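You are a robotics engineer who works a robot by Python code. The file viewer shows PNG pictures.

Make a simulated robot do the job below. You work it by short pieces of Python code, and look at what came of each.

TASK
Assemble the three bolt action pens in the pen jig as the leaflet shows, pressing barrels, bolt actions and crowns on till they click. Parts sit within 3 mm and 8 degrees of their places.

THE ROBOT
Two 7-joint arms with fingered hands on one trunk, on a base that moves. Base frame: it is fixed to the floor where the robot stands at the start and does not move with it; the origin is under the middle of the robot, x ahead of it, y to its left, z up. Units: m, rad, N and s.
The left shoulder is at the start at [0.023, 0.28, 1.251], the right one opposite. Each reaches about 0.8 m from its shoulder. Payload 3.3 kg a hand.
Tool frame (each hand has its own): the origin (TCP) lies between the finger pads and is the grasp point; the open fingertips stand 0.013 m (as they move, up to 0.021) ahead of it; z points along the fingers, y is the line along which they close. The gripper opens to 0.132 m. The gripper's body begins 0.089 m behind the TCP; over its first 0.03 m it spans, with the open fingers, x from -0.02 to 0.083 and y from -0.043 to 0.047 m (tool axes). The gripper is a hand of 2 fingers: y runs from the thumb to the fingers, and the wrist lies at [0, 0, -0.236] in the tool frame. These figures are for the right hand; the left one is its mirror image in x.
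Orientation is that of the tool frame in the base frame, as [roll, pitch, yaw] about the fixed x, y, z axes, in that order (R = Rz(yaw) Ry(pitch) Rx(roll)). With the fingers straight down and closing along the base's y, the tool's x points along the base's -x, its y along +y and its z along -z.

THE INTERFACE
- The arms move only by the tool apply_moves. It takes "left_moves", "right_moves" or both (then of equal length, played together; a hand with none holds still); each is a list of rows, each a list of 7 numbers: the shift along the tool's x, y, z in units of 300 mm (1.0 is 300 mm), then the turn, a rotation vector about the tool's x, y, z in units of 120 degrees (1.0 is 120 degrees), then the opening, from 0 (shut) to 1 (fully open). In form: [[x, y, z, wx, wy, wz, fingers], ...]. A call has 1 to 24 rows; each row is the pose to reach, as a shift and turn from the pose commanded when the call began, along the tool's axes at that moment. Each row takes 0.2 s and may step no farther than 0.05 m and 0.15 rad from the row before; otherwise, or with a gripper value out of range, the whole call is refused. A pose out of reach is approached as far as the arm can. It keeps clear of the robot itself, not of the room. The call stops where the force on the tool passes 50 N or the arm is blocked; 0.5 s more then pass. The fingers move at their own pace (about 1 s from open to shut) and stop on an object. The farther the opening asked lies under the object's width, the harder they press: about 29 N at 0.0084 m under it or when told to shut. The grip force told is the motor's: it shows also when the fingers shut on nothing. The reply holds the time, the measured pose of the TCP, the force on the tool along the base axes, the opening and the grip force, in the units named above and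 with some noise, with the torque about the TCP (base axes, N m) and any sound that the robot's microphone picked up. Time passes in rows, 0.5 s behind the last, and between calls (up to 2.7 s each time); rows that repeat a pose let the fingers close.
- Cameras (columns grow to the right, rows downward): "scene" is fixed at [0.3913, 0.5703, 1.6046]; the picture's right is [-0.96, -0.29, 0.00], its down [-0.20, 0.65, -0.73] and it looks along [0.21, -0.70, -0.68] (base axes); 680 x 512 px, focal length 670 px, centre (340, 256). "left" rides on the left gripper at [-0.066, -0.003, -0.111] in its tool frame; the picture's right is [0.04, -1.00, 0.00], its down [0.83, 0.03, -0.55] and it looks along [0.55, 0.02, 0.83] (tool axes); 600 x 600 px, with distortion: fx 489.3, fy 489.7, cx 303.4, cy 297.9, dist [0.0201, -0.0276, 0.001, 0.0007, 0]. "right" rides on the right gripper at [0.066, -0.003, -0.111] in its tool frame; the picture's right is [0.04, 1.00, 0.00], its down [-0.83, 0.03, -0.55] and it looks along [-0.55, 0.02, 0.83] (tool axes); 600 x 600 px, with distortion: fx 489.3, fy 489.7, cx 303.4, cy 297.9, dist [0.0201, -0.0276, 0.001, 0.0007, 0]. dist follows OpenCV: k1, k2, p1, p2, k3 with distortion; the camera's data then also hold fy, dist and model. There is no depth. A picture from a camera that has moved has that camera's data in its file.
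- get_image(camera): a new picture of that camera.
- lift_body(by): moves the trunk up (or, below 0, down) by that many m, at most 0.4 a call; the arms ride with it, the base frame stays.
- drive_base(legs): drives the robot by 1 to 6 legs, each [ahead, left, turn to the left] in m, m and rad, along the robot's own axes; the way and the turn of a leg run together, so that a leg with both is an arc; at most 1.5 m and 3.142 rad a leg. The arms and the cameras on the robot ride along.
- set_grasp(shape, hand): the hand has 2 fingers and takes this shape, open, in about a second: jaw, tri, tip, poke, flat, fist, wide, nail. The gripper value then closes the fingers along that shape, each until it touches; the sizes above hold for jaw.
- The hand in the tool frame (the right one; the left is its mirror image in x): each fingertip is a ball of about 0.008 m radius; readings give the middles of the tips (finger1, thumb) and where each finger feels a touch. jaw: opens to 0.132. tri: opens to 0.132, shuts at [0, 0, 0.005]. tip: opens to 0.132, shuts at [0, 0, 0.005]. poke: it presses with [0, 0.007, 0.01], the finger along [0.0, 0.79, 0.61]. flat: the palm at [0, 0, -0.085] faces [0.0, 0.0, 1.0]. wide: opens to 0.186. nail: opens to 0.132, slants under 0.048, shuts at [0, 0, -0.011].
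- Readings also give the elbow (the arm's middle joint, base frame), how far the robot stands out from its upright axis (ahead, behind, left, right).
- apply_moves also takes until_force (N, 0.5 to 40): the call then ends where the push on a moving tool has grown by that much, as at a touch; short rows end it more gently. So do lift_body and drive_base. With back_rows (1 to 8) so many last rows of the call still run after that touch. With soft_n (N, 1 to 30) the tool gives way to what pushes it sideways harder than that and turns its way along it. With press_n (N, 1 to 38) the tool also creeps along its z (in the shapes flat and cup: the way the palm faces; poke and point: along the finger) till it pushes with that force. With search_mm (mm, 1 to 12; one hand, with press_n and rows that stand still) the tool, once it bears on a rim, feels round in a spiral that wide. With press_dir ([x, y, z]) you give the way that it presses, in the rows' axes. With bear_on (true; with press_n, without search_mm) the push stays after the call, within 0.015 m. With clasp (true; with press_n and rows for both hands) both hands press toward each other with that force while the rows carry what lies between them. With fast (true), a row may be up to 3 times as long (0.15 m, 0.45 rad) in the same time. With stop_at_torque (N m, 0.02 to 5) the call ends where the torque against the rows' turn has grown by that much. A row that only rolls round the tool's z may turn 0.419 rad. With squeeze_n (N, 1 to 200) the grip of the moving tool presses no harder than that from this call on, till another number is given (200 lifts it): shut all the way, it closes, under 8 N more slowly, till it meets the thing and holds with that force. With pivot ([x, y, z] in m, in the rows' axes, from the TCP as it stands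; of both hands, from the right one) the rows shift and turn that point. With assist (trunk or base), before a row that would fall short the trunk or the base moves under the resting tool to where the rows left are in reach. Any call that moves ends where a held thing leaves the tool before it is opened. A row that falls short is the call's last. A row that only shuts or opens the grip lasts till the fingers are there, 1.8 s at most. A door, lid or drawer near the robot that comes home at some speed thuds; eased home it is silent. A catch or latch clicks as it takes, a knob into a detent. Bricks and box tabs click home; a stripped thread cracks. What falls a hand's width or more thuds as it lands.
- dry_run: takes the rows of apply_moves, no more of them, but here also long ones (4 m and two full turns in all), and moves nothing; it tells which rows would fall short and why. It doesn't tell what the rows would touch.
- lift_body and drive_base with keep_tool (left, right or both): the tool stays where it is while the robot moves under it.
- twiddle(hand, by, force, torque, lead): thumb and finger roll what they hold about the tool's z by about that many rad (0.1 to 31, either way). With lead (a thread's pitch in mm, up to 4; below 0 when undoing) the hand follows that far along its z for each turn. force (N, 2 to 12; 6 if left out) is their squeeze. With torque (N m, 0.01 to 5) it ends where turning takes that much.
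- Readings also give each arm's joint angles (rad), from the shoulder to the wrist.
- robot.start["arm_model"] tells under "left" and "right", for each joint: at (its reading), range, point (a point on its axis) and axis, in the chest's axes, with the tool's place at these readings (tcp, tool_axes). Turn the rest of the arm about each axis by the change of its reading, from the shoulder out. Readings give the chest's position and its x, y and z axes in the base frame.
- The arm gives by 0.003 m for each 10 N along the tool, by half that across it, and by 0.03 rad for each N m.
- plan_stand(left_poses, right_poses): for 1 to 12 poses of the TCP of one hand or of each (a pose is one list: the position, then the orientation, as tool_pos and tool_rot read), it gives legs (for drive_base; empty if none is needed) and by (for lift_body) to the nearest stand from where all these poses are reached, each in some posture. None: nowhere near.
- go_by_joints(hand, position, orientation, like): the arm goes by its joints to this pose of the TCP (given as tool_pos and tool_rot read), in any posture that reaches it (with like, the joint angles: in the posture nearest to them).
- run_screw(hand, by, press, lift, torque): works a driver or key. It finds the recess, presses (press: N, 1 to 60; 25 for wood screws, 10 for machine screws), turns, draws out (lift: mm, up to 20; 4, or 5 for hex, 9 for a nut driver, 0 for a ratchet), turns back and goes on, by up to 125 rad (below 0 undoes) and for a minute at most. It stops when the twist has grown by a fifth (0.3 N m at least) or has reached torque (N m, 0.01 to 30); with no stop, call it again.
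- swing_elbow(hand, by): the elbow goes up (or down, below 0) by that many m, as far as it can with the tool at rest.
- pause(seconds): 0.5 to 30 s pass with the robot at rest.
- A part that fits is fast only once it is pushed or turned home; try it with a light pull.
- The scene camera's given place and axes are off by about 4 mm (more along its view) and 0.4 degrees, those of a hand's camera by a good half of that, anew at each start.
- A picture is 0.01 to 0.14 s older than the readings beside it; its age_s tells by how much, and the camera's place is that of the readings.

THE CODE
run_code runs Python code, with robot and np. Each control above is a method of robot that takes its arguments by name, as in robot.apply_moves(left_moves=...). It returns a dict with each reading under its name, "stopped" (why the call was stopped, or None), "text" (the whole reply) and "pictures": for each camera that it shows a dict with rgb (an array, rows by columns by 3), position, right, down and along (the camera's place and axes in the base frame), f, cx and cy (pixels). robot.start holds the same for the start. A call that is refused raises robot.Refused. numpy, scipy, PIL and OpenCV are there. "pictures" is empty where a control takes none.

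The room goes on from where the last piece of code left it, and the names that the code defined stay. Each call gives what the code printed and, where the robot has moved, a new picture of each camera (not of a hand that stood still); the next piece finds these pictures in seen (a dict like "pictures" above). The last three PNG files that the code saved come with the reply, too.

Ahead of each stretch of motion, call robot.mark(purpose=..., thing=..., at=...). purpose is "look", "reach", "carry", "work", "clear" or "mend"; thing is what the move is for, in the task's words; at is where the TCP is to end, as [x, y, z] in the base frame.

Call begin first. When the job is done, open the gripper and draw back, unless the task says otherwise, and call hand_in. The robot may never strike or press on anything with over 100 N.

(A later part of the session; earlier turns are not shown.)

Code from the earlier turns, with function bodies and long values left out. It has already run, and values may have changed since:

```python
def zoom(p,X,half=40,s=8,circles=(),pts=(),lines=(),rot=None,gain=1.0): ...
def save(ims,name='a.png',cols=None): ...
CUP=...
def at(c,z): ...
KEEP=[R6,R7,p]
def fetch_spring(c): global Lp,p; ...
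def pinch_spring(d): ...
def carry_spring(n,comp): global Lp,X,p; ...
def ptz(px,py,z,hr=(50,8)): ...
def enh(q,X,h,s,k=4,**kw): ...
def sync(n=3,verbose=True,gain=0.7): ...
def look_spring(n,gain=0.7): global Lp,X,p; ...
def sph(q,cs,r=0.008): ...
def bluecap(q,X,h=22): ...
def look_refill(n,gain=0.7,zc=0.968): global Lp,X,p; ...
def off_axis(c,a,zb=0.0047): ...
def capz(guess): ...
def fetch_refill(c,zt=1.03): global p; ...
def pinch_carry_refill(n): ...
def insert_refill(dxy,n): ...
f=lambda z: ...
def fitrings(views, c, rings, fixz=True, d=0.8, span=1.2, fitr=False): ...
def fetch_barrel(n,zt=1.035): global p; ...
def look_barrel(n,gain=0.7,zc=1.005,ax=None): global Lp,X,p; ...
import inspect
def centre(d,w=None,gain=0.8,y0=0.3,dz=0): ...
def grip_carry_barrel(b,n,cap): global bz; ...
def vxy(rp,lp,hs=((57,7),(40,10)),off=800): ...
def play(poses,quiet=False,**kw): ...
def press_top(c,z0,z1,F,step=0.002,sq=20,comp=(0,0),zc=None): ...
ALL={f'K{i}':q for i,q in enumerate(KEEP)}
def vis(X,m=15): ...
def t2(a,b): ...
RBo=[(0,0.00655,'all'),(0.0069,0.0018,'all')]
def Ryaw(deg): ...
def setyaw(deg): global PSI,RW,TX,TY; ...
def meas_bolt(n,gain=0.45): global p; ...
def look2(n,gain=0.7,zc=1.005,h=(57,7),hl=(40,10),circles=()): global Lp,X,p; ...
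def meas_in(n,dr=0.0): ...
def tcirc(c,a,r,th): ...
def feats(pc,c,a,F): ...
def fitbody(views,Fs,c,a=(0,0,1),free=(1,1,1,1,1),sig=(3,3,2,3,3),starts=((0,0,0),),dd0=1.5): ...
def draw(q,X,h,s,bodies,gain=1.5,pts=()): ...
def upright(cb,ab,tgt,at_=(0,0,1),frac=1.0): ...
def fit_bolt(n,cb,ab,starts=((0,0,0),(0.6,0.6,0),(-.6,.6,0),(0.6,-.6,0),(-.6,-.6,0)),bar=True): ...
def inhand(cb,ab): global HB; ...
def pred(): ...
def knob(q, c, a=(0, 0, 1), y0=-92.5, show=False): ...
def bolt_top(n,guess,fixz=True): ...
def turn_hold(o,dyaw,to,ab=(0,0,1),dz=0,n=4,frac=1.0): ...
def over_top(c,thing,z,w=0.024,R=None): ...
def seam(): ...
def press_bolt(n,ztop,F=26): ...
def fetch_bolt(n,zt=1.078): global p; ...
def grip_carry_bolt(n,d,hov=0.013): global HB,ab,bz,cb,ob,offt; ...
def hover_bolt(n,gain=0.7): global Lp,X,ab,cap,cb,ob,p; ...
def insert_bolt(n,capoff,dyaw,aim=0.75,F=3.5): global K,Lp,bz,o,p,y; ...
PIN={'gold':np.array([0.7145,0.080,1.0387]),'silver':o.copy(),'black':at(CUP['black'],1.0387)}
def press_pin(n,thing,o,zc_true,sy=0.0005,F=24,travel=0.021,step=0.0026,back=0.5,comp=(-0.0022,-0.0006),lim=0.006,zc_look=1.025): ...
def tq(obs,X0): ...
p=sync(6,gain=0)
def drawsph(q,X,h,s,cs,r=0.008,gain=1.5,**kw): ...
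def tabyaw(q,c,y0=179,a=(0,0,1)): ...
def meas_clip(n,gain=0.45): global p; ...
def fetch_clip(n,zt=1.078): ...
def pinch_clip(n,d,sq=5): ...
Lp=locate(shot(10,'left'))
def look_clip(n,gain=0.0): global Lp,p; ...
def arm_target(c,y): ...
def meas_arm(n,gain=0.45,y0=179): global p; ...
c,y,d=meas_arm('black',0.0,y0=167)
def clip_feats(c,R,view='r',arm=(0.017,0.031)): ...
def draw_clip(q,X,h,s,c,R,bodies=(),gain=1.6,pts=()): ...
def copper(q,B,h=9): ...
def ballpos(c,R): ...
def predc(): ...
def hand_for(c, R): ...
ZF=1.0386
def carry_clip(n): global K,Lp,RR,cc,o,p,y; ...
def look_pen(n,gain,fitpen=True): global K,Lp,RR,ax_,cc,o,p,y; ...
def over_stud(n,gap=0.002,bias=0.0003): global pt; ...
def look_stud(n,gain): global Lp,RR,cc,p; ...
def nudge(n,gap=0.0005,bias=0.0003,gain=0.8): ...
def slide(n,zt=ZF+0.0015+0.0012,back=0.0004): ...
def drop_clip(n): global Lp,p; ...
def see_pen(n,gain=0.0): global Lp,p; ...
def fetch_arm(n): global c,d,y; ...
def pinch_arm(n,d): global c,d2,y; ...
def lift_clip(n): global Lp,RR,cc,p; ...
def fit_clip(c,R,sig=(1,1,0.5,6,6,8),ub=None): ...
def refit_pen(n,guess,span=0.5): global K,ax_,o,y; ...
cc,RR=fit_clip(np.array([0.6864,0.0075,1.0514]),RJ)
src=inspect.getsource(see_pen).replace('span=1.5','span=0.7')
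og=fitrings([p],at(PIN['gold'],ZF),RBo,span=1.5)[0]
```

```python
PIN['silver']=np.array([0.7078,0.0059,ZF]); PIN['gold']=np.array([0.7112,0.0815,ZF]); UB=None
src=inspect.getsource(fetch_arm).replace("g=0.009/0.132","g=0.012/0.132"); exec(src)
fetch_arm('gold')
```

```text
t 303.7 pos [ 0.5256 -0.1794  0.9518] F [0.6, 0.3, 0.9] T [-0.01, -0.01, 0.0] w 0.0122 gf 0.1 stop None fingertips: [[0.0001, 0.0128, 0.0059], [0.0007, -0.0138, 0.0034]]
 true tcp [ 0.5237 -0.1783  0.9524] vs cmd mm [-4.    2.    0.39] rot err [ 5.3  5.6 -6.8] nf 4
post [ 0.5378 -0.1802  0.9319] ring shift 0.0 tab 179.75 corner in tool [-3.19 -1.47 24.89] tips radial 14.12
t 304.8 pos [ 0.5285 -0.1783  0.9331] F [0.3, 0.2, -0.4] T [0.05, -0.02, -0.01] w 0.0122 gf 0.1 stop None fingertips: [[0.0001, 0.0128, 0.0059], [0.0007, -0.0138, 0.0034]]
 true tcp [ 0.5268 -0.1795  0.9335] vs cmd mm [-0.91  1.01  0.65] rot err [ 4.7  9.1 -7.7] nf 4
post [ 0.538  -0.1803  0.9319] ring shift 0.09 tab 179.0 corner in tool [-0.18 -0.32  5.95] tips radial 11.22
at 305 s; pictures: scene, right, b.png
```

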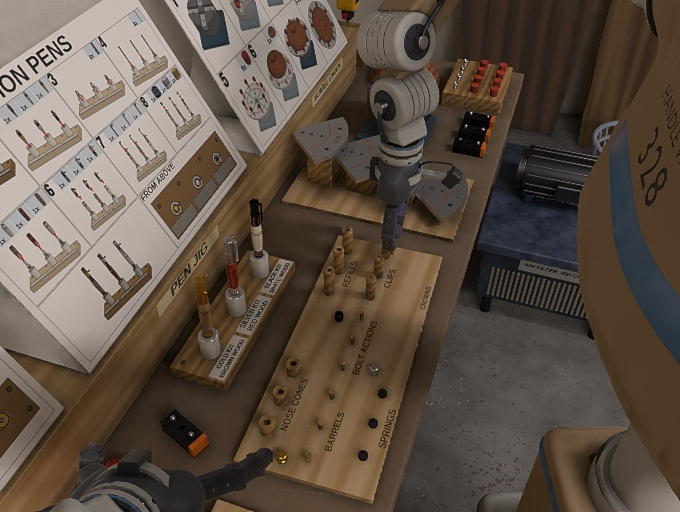

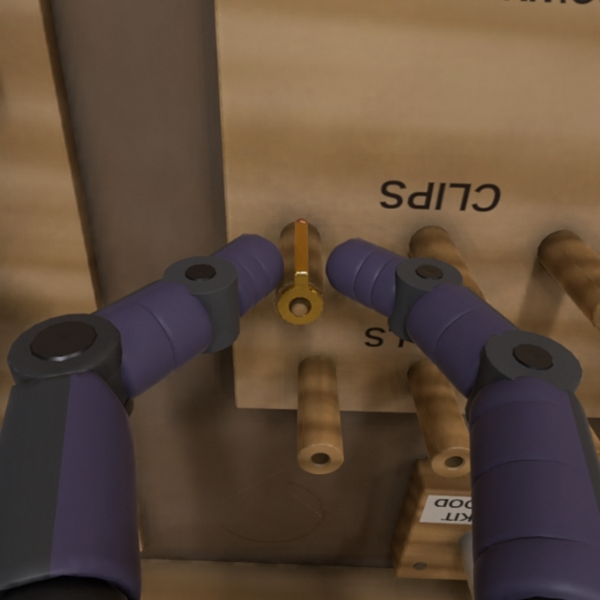

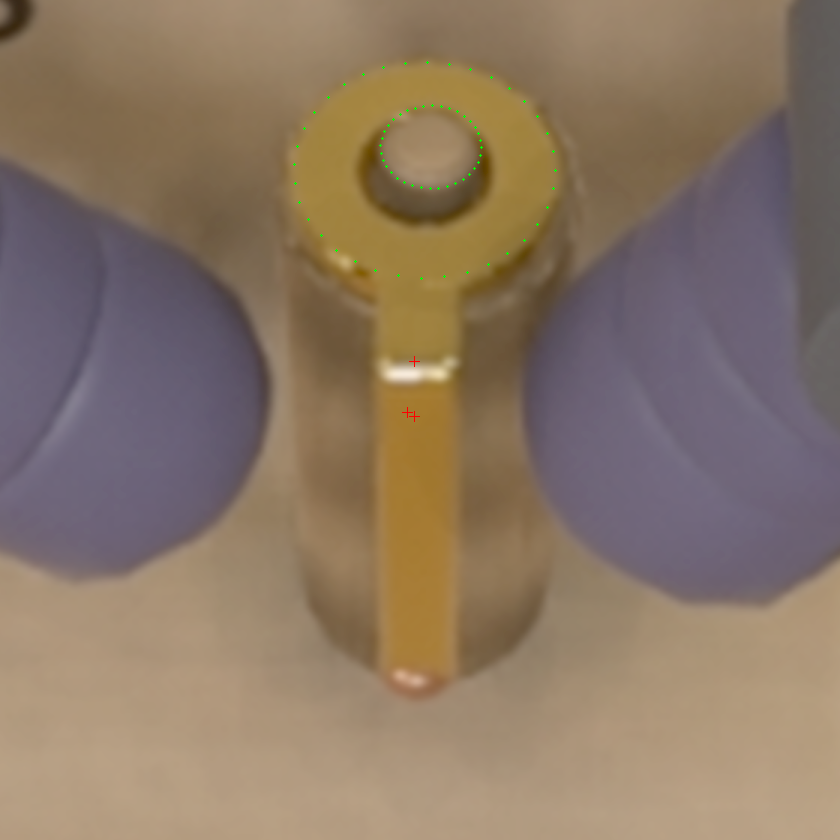

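```python
pinch_arm('gold',d)
```

```text
t 306.0 pos [ 0.5293 -0.1822  0.9339] F [-2.5, -0.5, -0.1] T [-0.01, 0.02, -0.01] w 0.0019 gf 2.8 stop None fingertips: [[0.0004, 0.0077, 0.0046], [0.0003, -0.0092, 0.0032]] | touch: [[-0.0012, 0.0021, 0.0054], [-0.0019, -0.0029, 0.004]]
 true tcp [ 0.5264 -0.1806  0.9338] vs cmd mm [-1.71  0.08  1.05] rot err [ 6.3  8.6 -9.4] nf 4
post [ 0.5379 -0.1802  0.9319] ring shift 0.06 tab 179.0 corner in tool [-0.54  0.44  6.34] tips radial 11.54
at 306 s; pictures: scene, right, b.png
```

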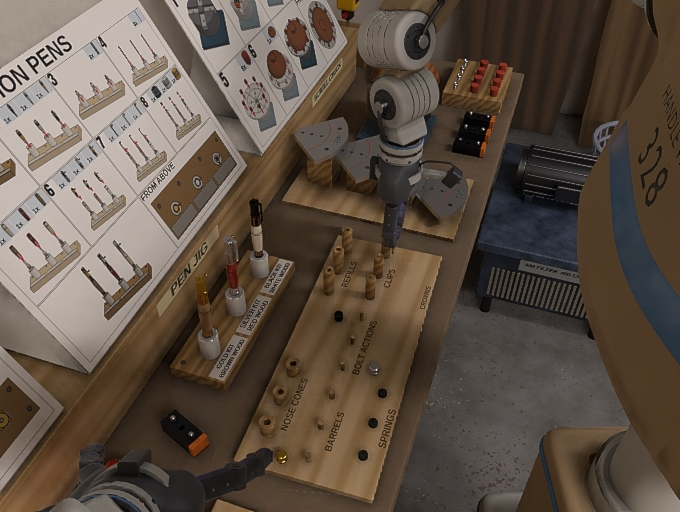

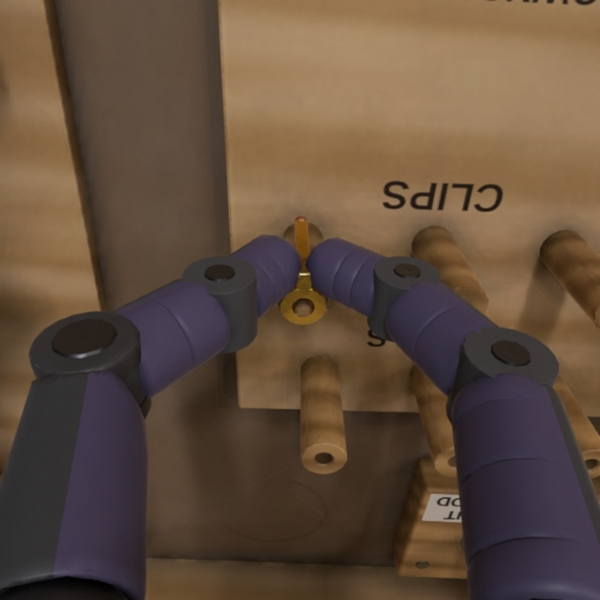

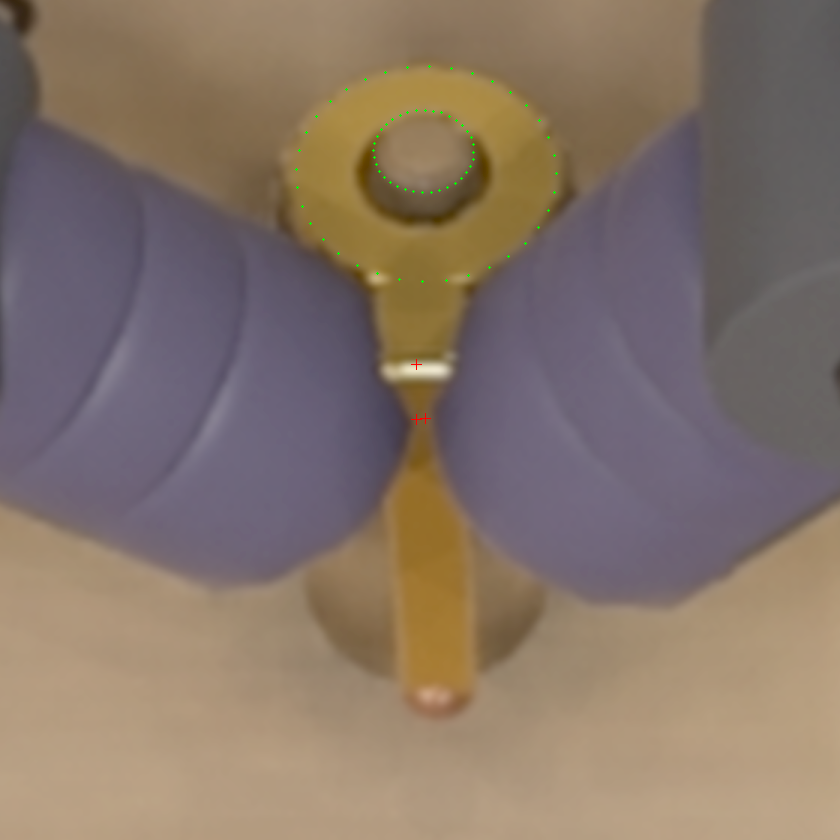

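```python
UB=np.array([300.8,217.5])
ok=lift_clip('gold'); print(ok)
```

```text
t 307.8 pos [ 0.5281 -0.1832  0.9432] F [0.1, 0.6, 0.6] T [0.02, -0.01, 0.01] w 0.0015 gf 2.7 stop None fingertips: [[0.0004, 0.0077, 0.0046], [0.0003, -0.0092, 0.0032]] | touch: [[-0.0005, 0.0019, 0.0056], [0.0007, -0.0034, 0.0036]]
 true tcp [ 0.5265 -0.1811  0.9427] vs cmd mm [-0.83 -0.46  0.87] rot err [ 7.4  7.  -9. ] nf 4
clip [ 0.5375 -0.1808  0.9415] yaw 179.6 up [0.04  0.025 0.999] score 16.1 pinch in tool [-0.67  0.31  5.11]
True
at 308 s; pictures: scene, right, b.png
```

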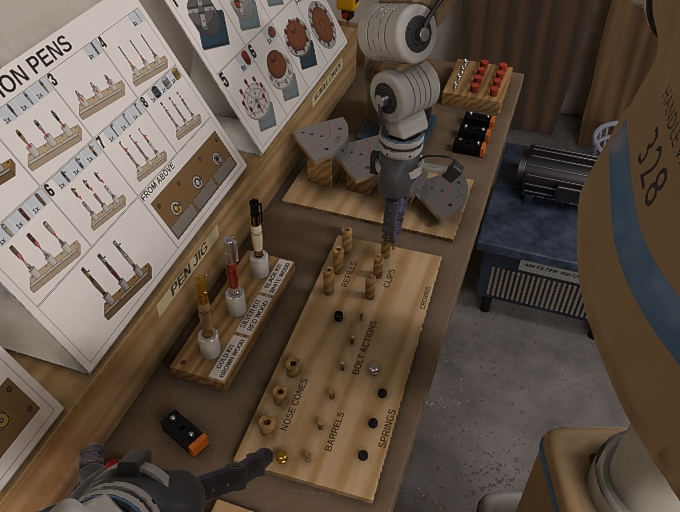

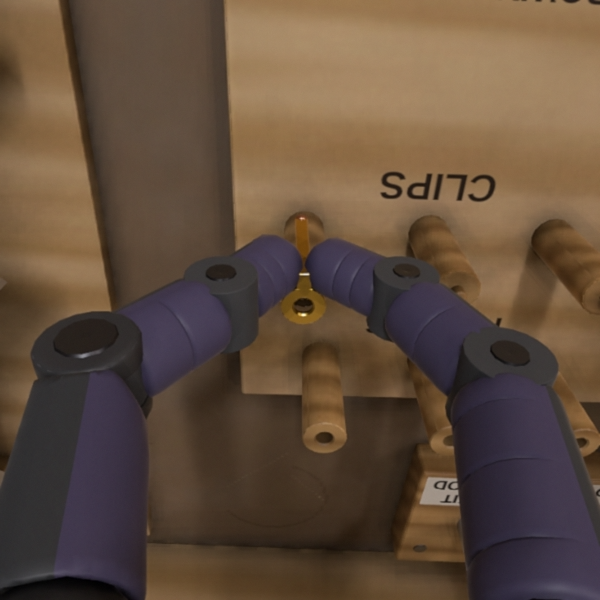

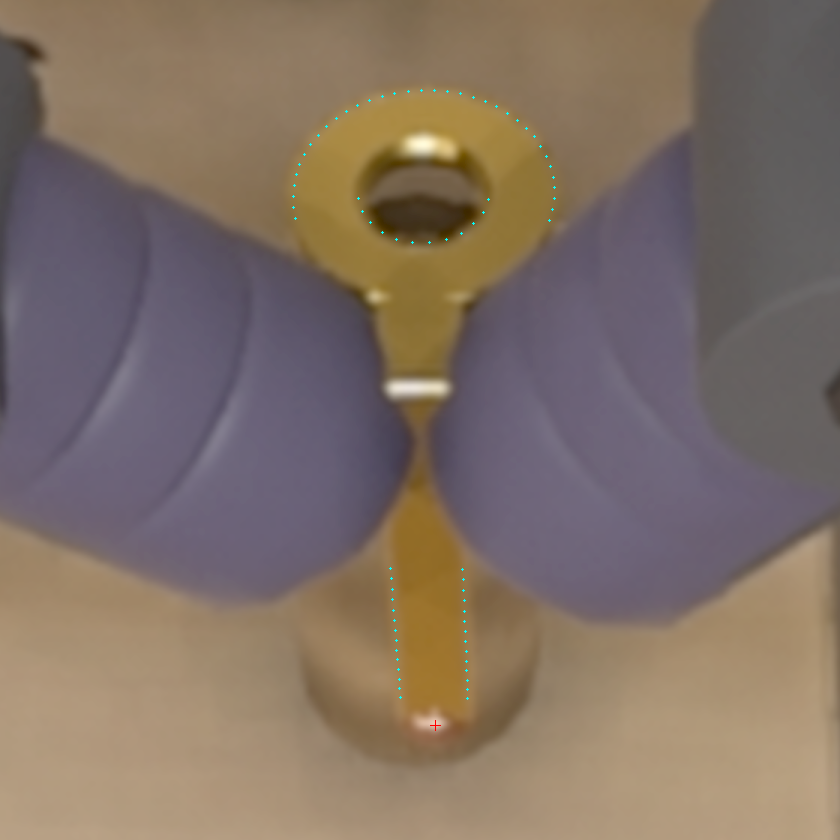

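```python
src=inspect.getsource(look_pen).replace('span=2.0','span=1.0'); exec(src)
carry_clip('gold')
save([draw_clip(p,ballpos(cc,RR),40,10,cc,RR)],'b.png')
```

```text
t 312.2 pos [0.6769 0.0809 1.0539] F [0.0, 0.0, -0.8] T [0.03, 0.02, 0.04] w 0.0014 gf 3.2 stop None fingertips: [[0.0004, 0.0077, 0.0046], [0.0003, -0.0092, 0.0032]] | touch: [[0.0001, 0.002, 0.0056], [-0.0003, -0.0034, 0.0053]]
 true tcp [0.678  0.082  1.0531] vs cmd mm [ 2.82 -0.64  0.4 ] rot err [0.8 5.9 0.1] nf 10
clip [0.6891 0.0818 1.0525] yaw 178.8 up [ 0.008 -0.007  1.   ] score 17.9 pinch in tool [-0.75 -0.01  4.93]
bolt top [0.7109 0.0801 1.0386] off axis [-4.71 -0.07] knob -91.75
at 312 s; pictures: scene, right, a.png, b.png
```

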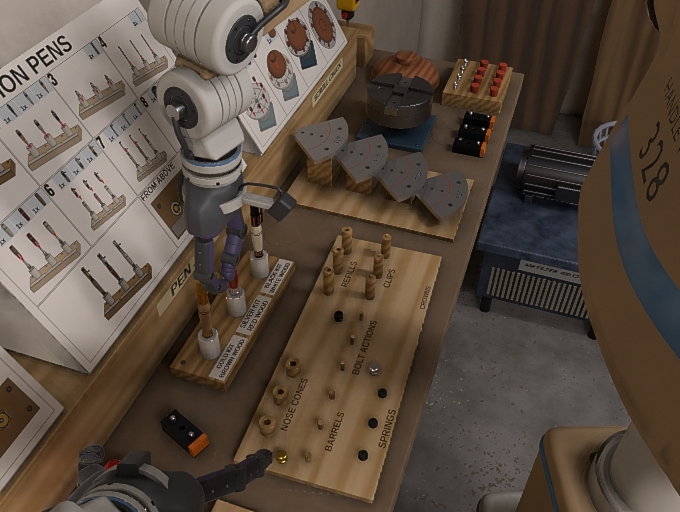

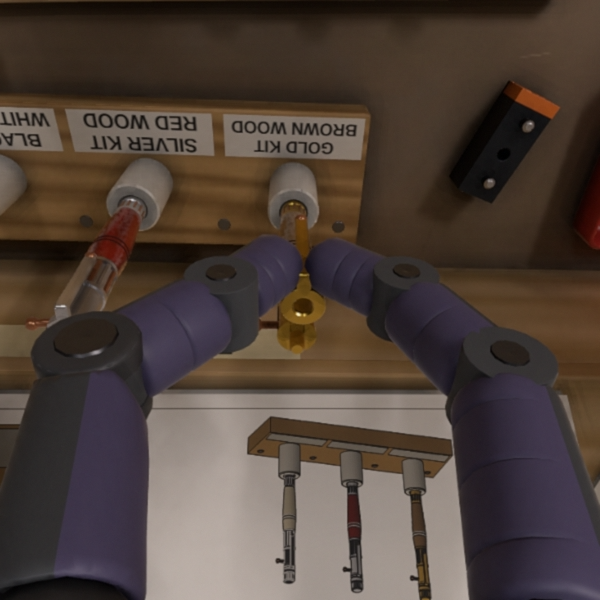

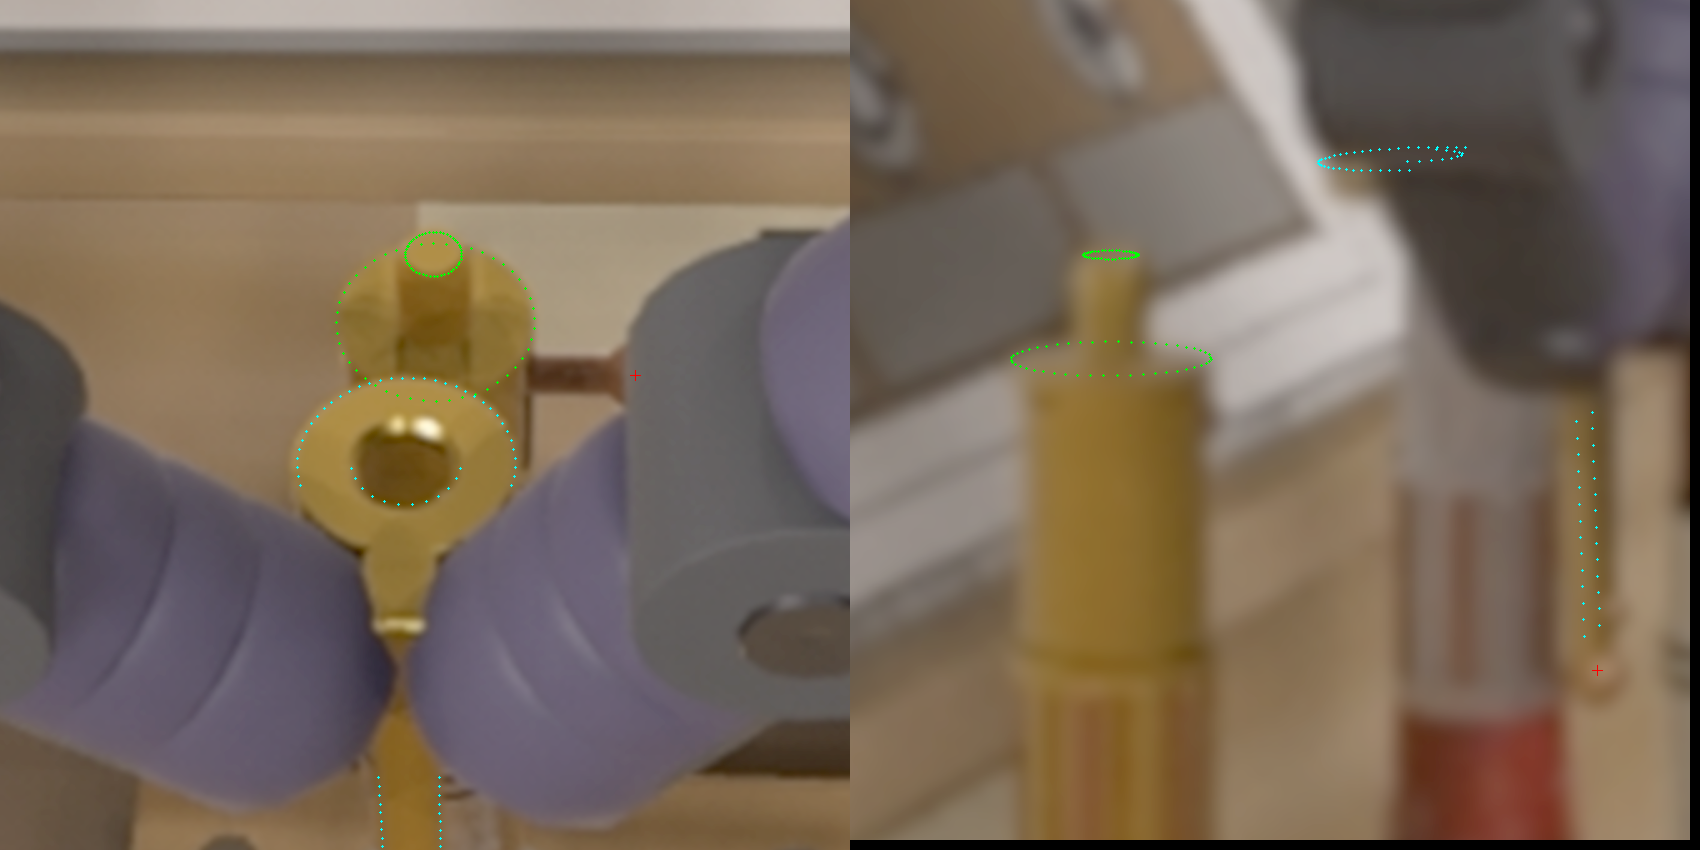

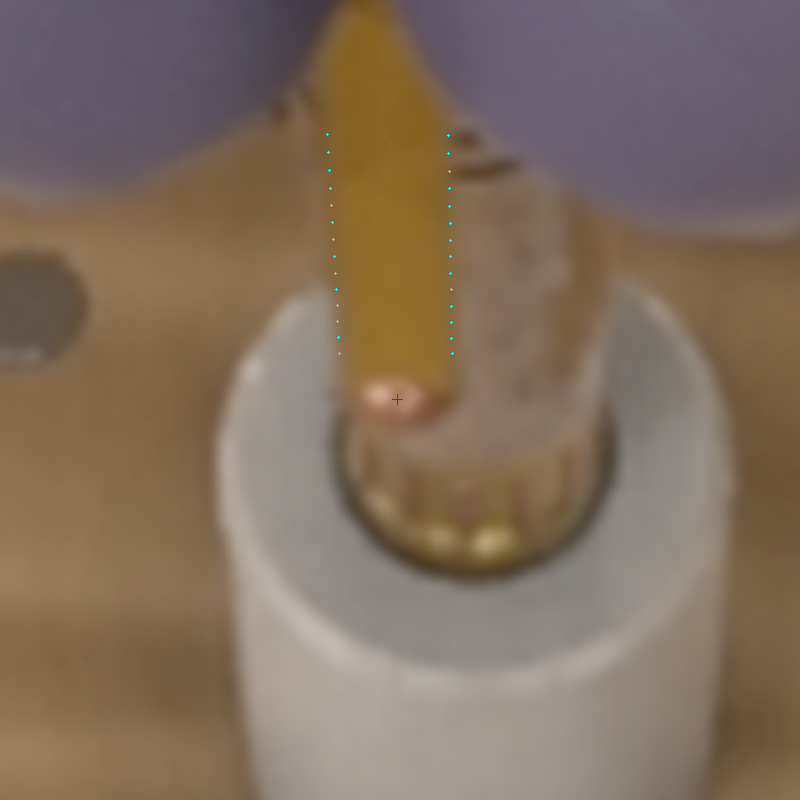

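```python
over_stud('gold',gap=0.0022,bias=0.0009)
```

```text
t 313.8 pos [0.6985 0.0783 1.0491] F [-0.6, 0.0, 0.0] T [0.01, 0.01, -0.01] w 0.0002 gf 3.0 stop None fingertips: [[-0.0003, 0.0081, 0.0059], [-0.0001, -0.0069, 0.0051]] | touch: [[-0.0006, 0.0017, 0.0045], [-0.0007, -0.0022, 0.0046]]
 true tcp [0.6995 0.0795 1.0498] vs cmd mm [ 0.87 -0.85 -0.02] rot err [1.3 6.1 1.3] nf 11
clip [0.7102 0.0803 1.0492] yaw 178.6 up [-0.007  0.021  1.   ] score 17.9 pinch in tool [-0.39  0.83  5.08]
ring - stud top mm [-0.42  0.15  3.69]
at 314 s; pictures: scene, right, a.png
```

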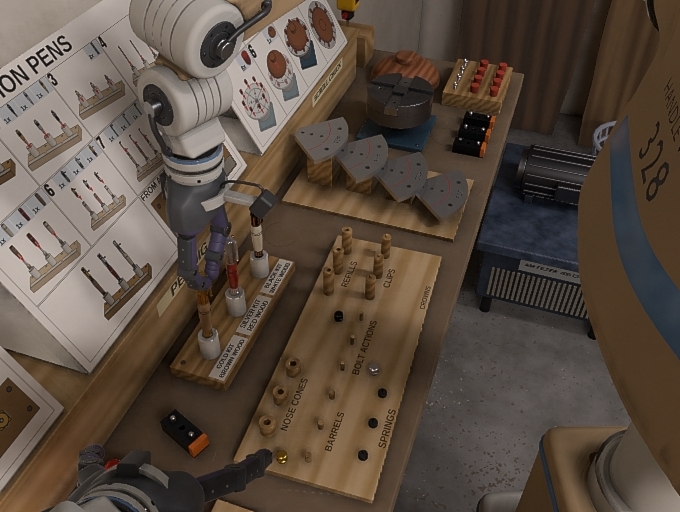

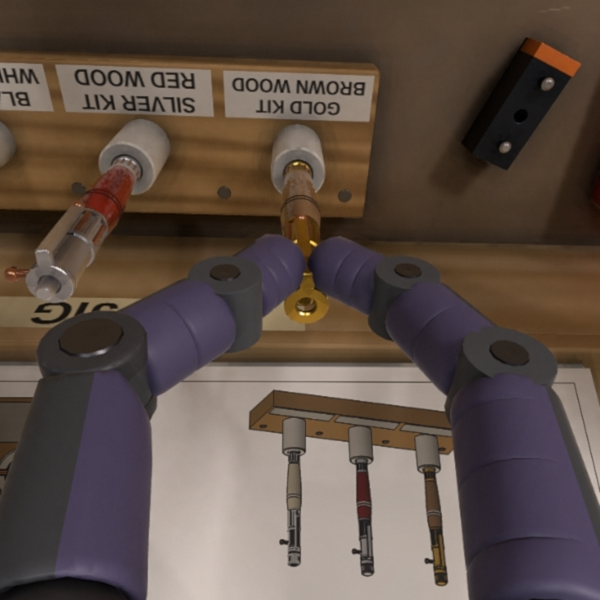

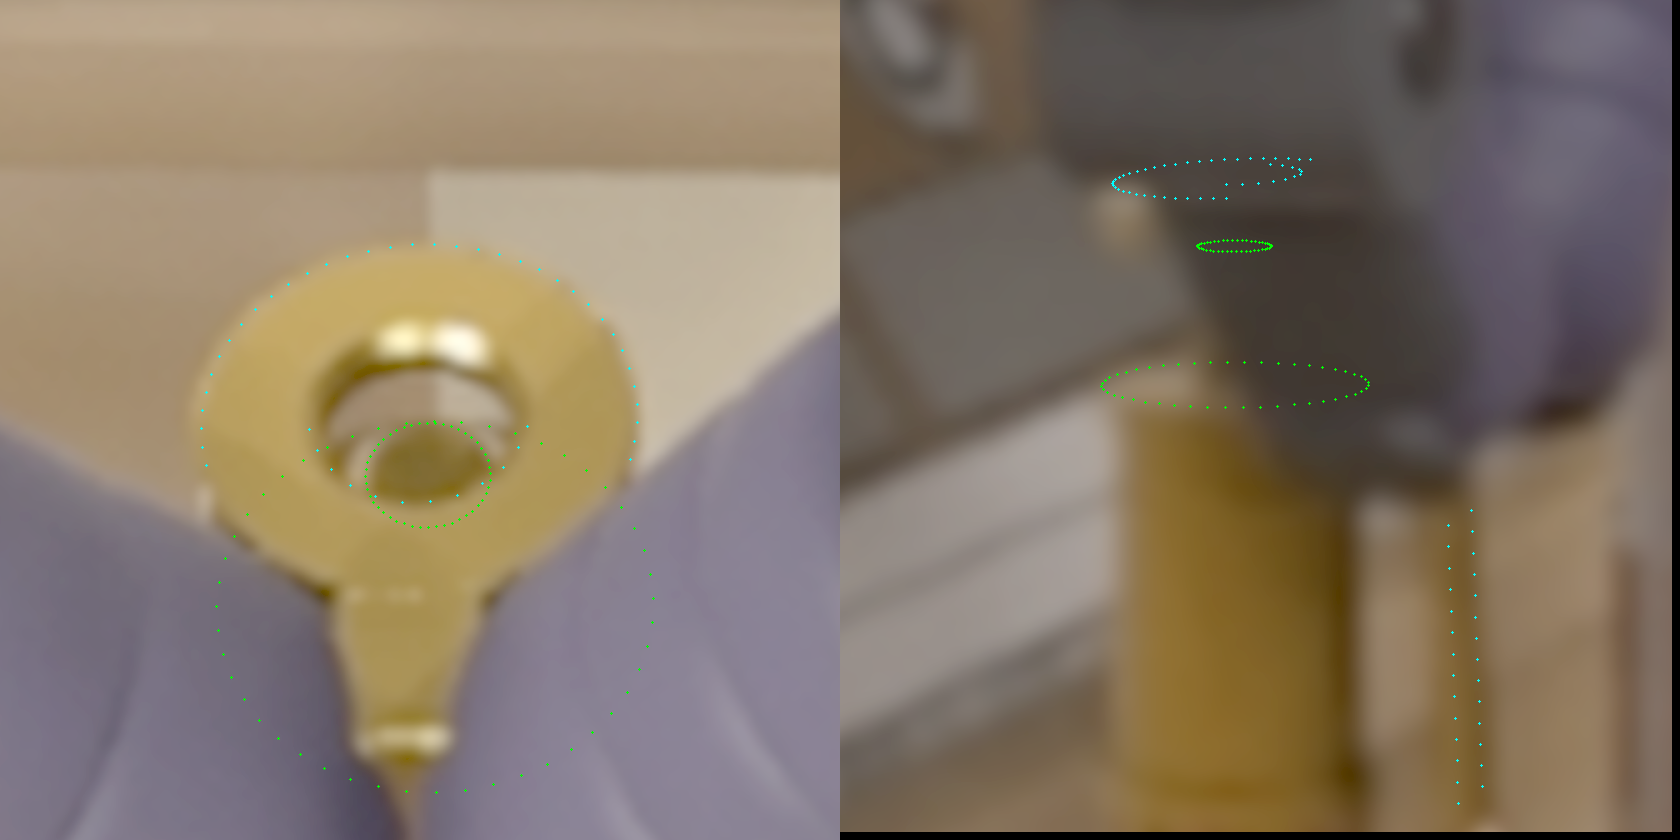

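```python
slide('gold',zt=ZF+0.0036,back=0.0008)
```

```text
t 315.2 pos [0.6987 0.0784 1.0425] F [-0.6, 0.3, 1.2] T [0.04, -0.01, -0.03] w 0.0002 gf 3.1 stop None fingertips: [[-0.0003, 0.0081, 0.0059], [-0.0001, -0.0069, 0.0051]] | touch: [[0.0007, 0.0019, 0.0051], [0.0004, -0.0023, 0.004]]
 true tcp [0.6995 0.0789 1.0424] vs cmd mm [ 0.75 -0.95 -0.37] rot err [1.3 7.7 0.9] nf 10
clip [0.7104 0.0797 1.0419] yaw 178.5 up [0.003 0.022 1.   ] score 15.8 pinch in tool [-0.54  0.86  4.91]
ring - stud top mm [-0.19 -0.39 -3.58]
at 315 s; pictures: scene, right, a.png
```

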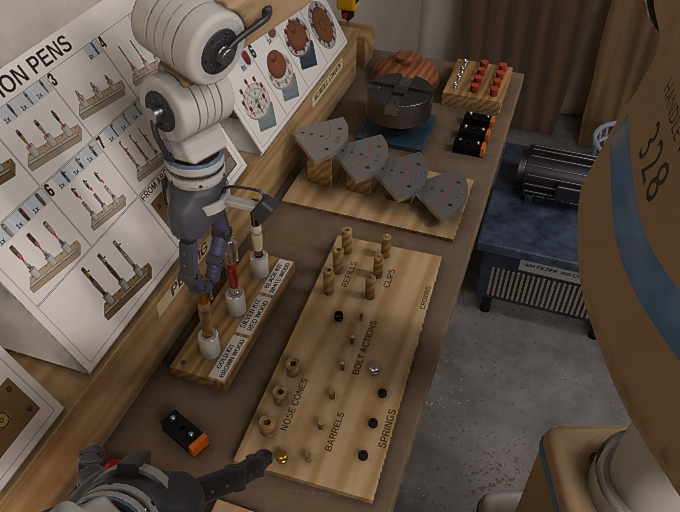

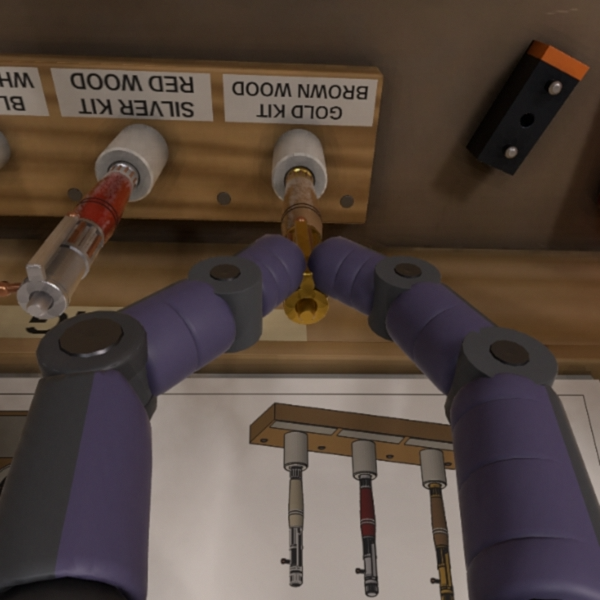

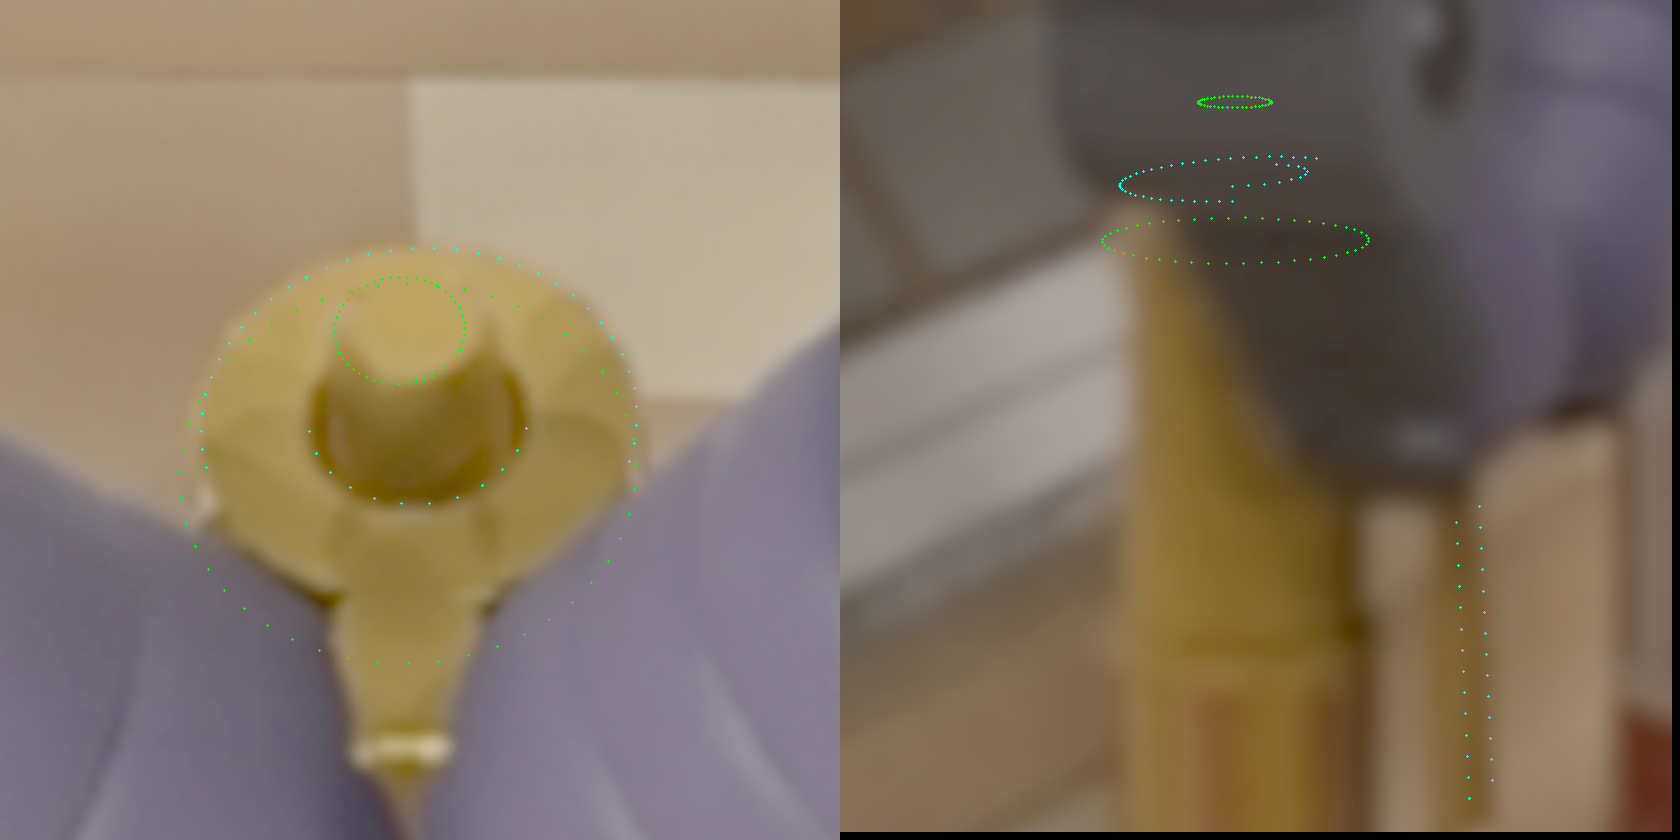

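```python
cc[2]-=0.0005
drop_clip('gold')
KEEP.append(p)
```

```text
t 317.3 pos [0.6765 0.0798 1.0539] F [-0.2, -0.7, -0.4] T [0.01, 0.0, -0.02] w 0.016 gf 0.1 stop None fingertips: [[0.001, 0.0163, 0.0052], [0.0, -0.0172, 0.0043]]
 true tcp [0.6779 0.0801 1.0545] vs cmd mm [-1.09 -0.38  0.53] rot err [1.2 3.6 0. ] nf 11
pen top [0.711  0.0799 1.0386] off axis [-4.6  -0.28] clip yaw 177.75 knob -92.75
at 317 s; pictures: scene, right, a.png
```

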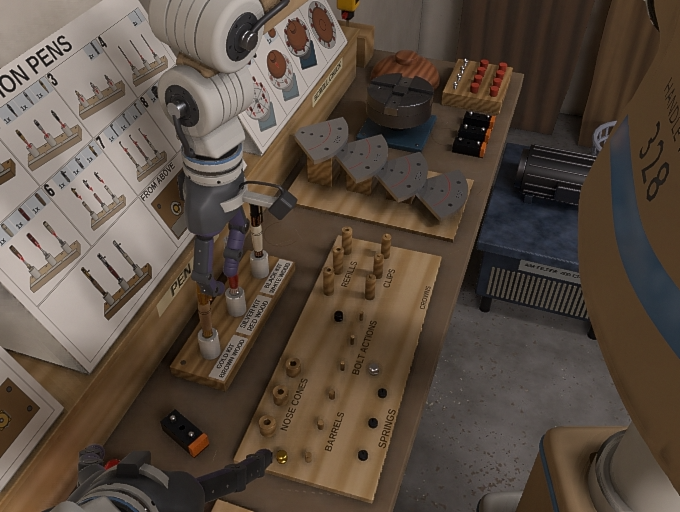

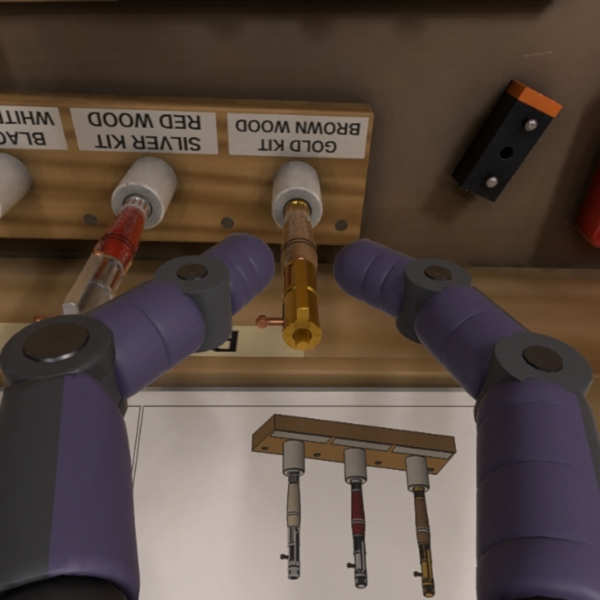

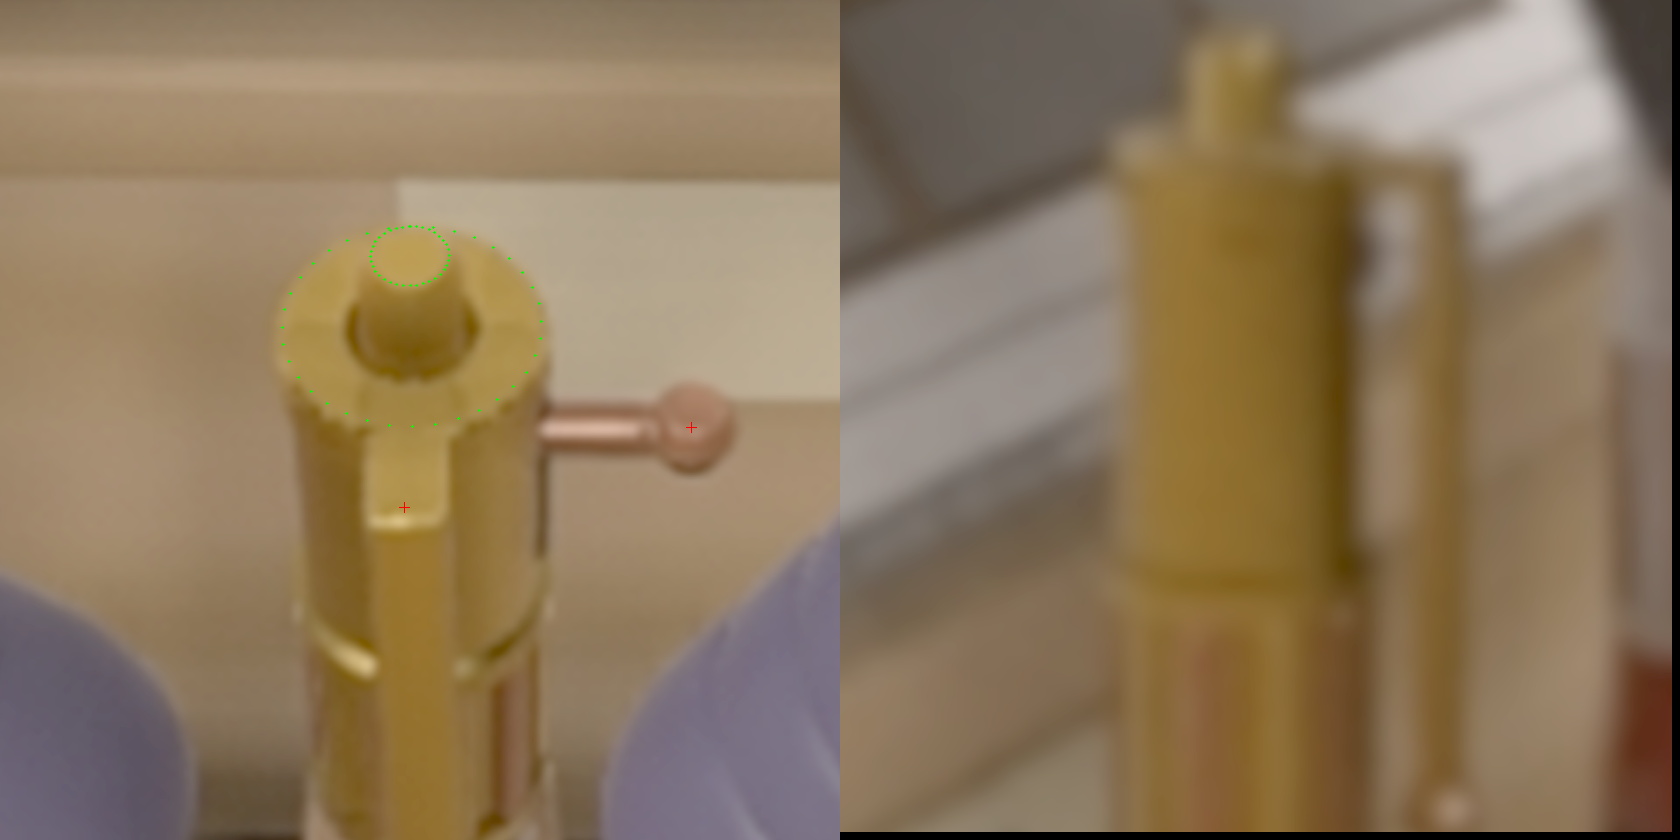

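```python
ALL.update({f'K{i}':q for i,q in enumerate(KEEP)}); ALL['Lp']=Lp
CR={'gold':np.array([0.574,0.196,0.9005]),'silver':np.array([0.501,0.043,0.9005]),'black':np.array([0.570,-0.036,0.9005])}
for n in CR: print(n,[(a,float(b),c) for a,b,c in vis(CR[n]-[0,0,0.005],25)][:9])
sel=[('K18','gold',40,8),('Lp','gold',40,8),('K25','black',40,8),('K20','silver',40,8),('K25','silver',40,8),('K20','black',40,8)]
save([zoom(ALL[nm],CR[n]-[0,0,0.005],h,s,pts=[CR[n],CR[n]-[0,0,.01]],gain=1.7)[:620,:620] for nm,n,h,s in sel],'a.png',3)
```

```text
gold [('K18', 0.178, [491.0, 208.0]), ('K1', 0.183, [338.0, 70.0]), ('R7l', 0.183, [338.0, 70.0]), ('K17', 0.193, [468.0, 181.0]), ('K16', 0.196, [363.0, 254.0]), ('R3l', 0.331, [454.0, 74.0]), ('R1l', 0.686, [553.0, 225.0]), ('S6', 0.822, [280.0, 457.0])]
silver [('K25', 0.154, [254.0, 41.0]), ('K20', 0.165, [183.0, 178.0]), ('K24', 0.179, [261.0, 30.0]), ('K8', 0.185, [271.0, 292.0]), ('K19', 0.189, [194.0, 155.0]), ('K15', 0.196, [128.0, 183.0]), ('Lp', 0.456, [83.0, 129.0]), ('R0l', 0.48, [477.0, 211.0]), ('R1l', 0.605, [441.0, 161.0])]
black [('K22', 0.174, [394.0, 243.0]), ('K27', 0.18, [484.0, 209.0]), ('K21', 0.192, [366.0, 222.0]), ('K25', 0.193, [323.0, 335.0]), ('K26', 0.196, [467.0, 191.0]), ('K24', 0.213, [322.0, 299.0]), ('K20', 0.219, [264.0, 407.0]), ('K12', 0.221, [354.0, 29.0]), ('K28', 0.225, [534.0, 302.0])]
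at 317 s; pictures: a.png
```

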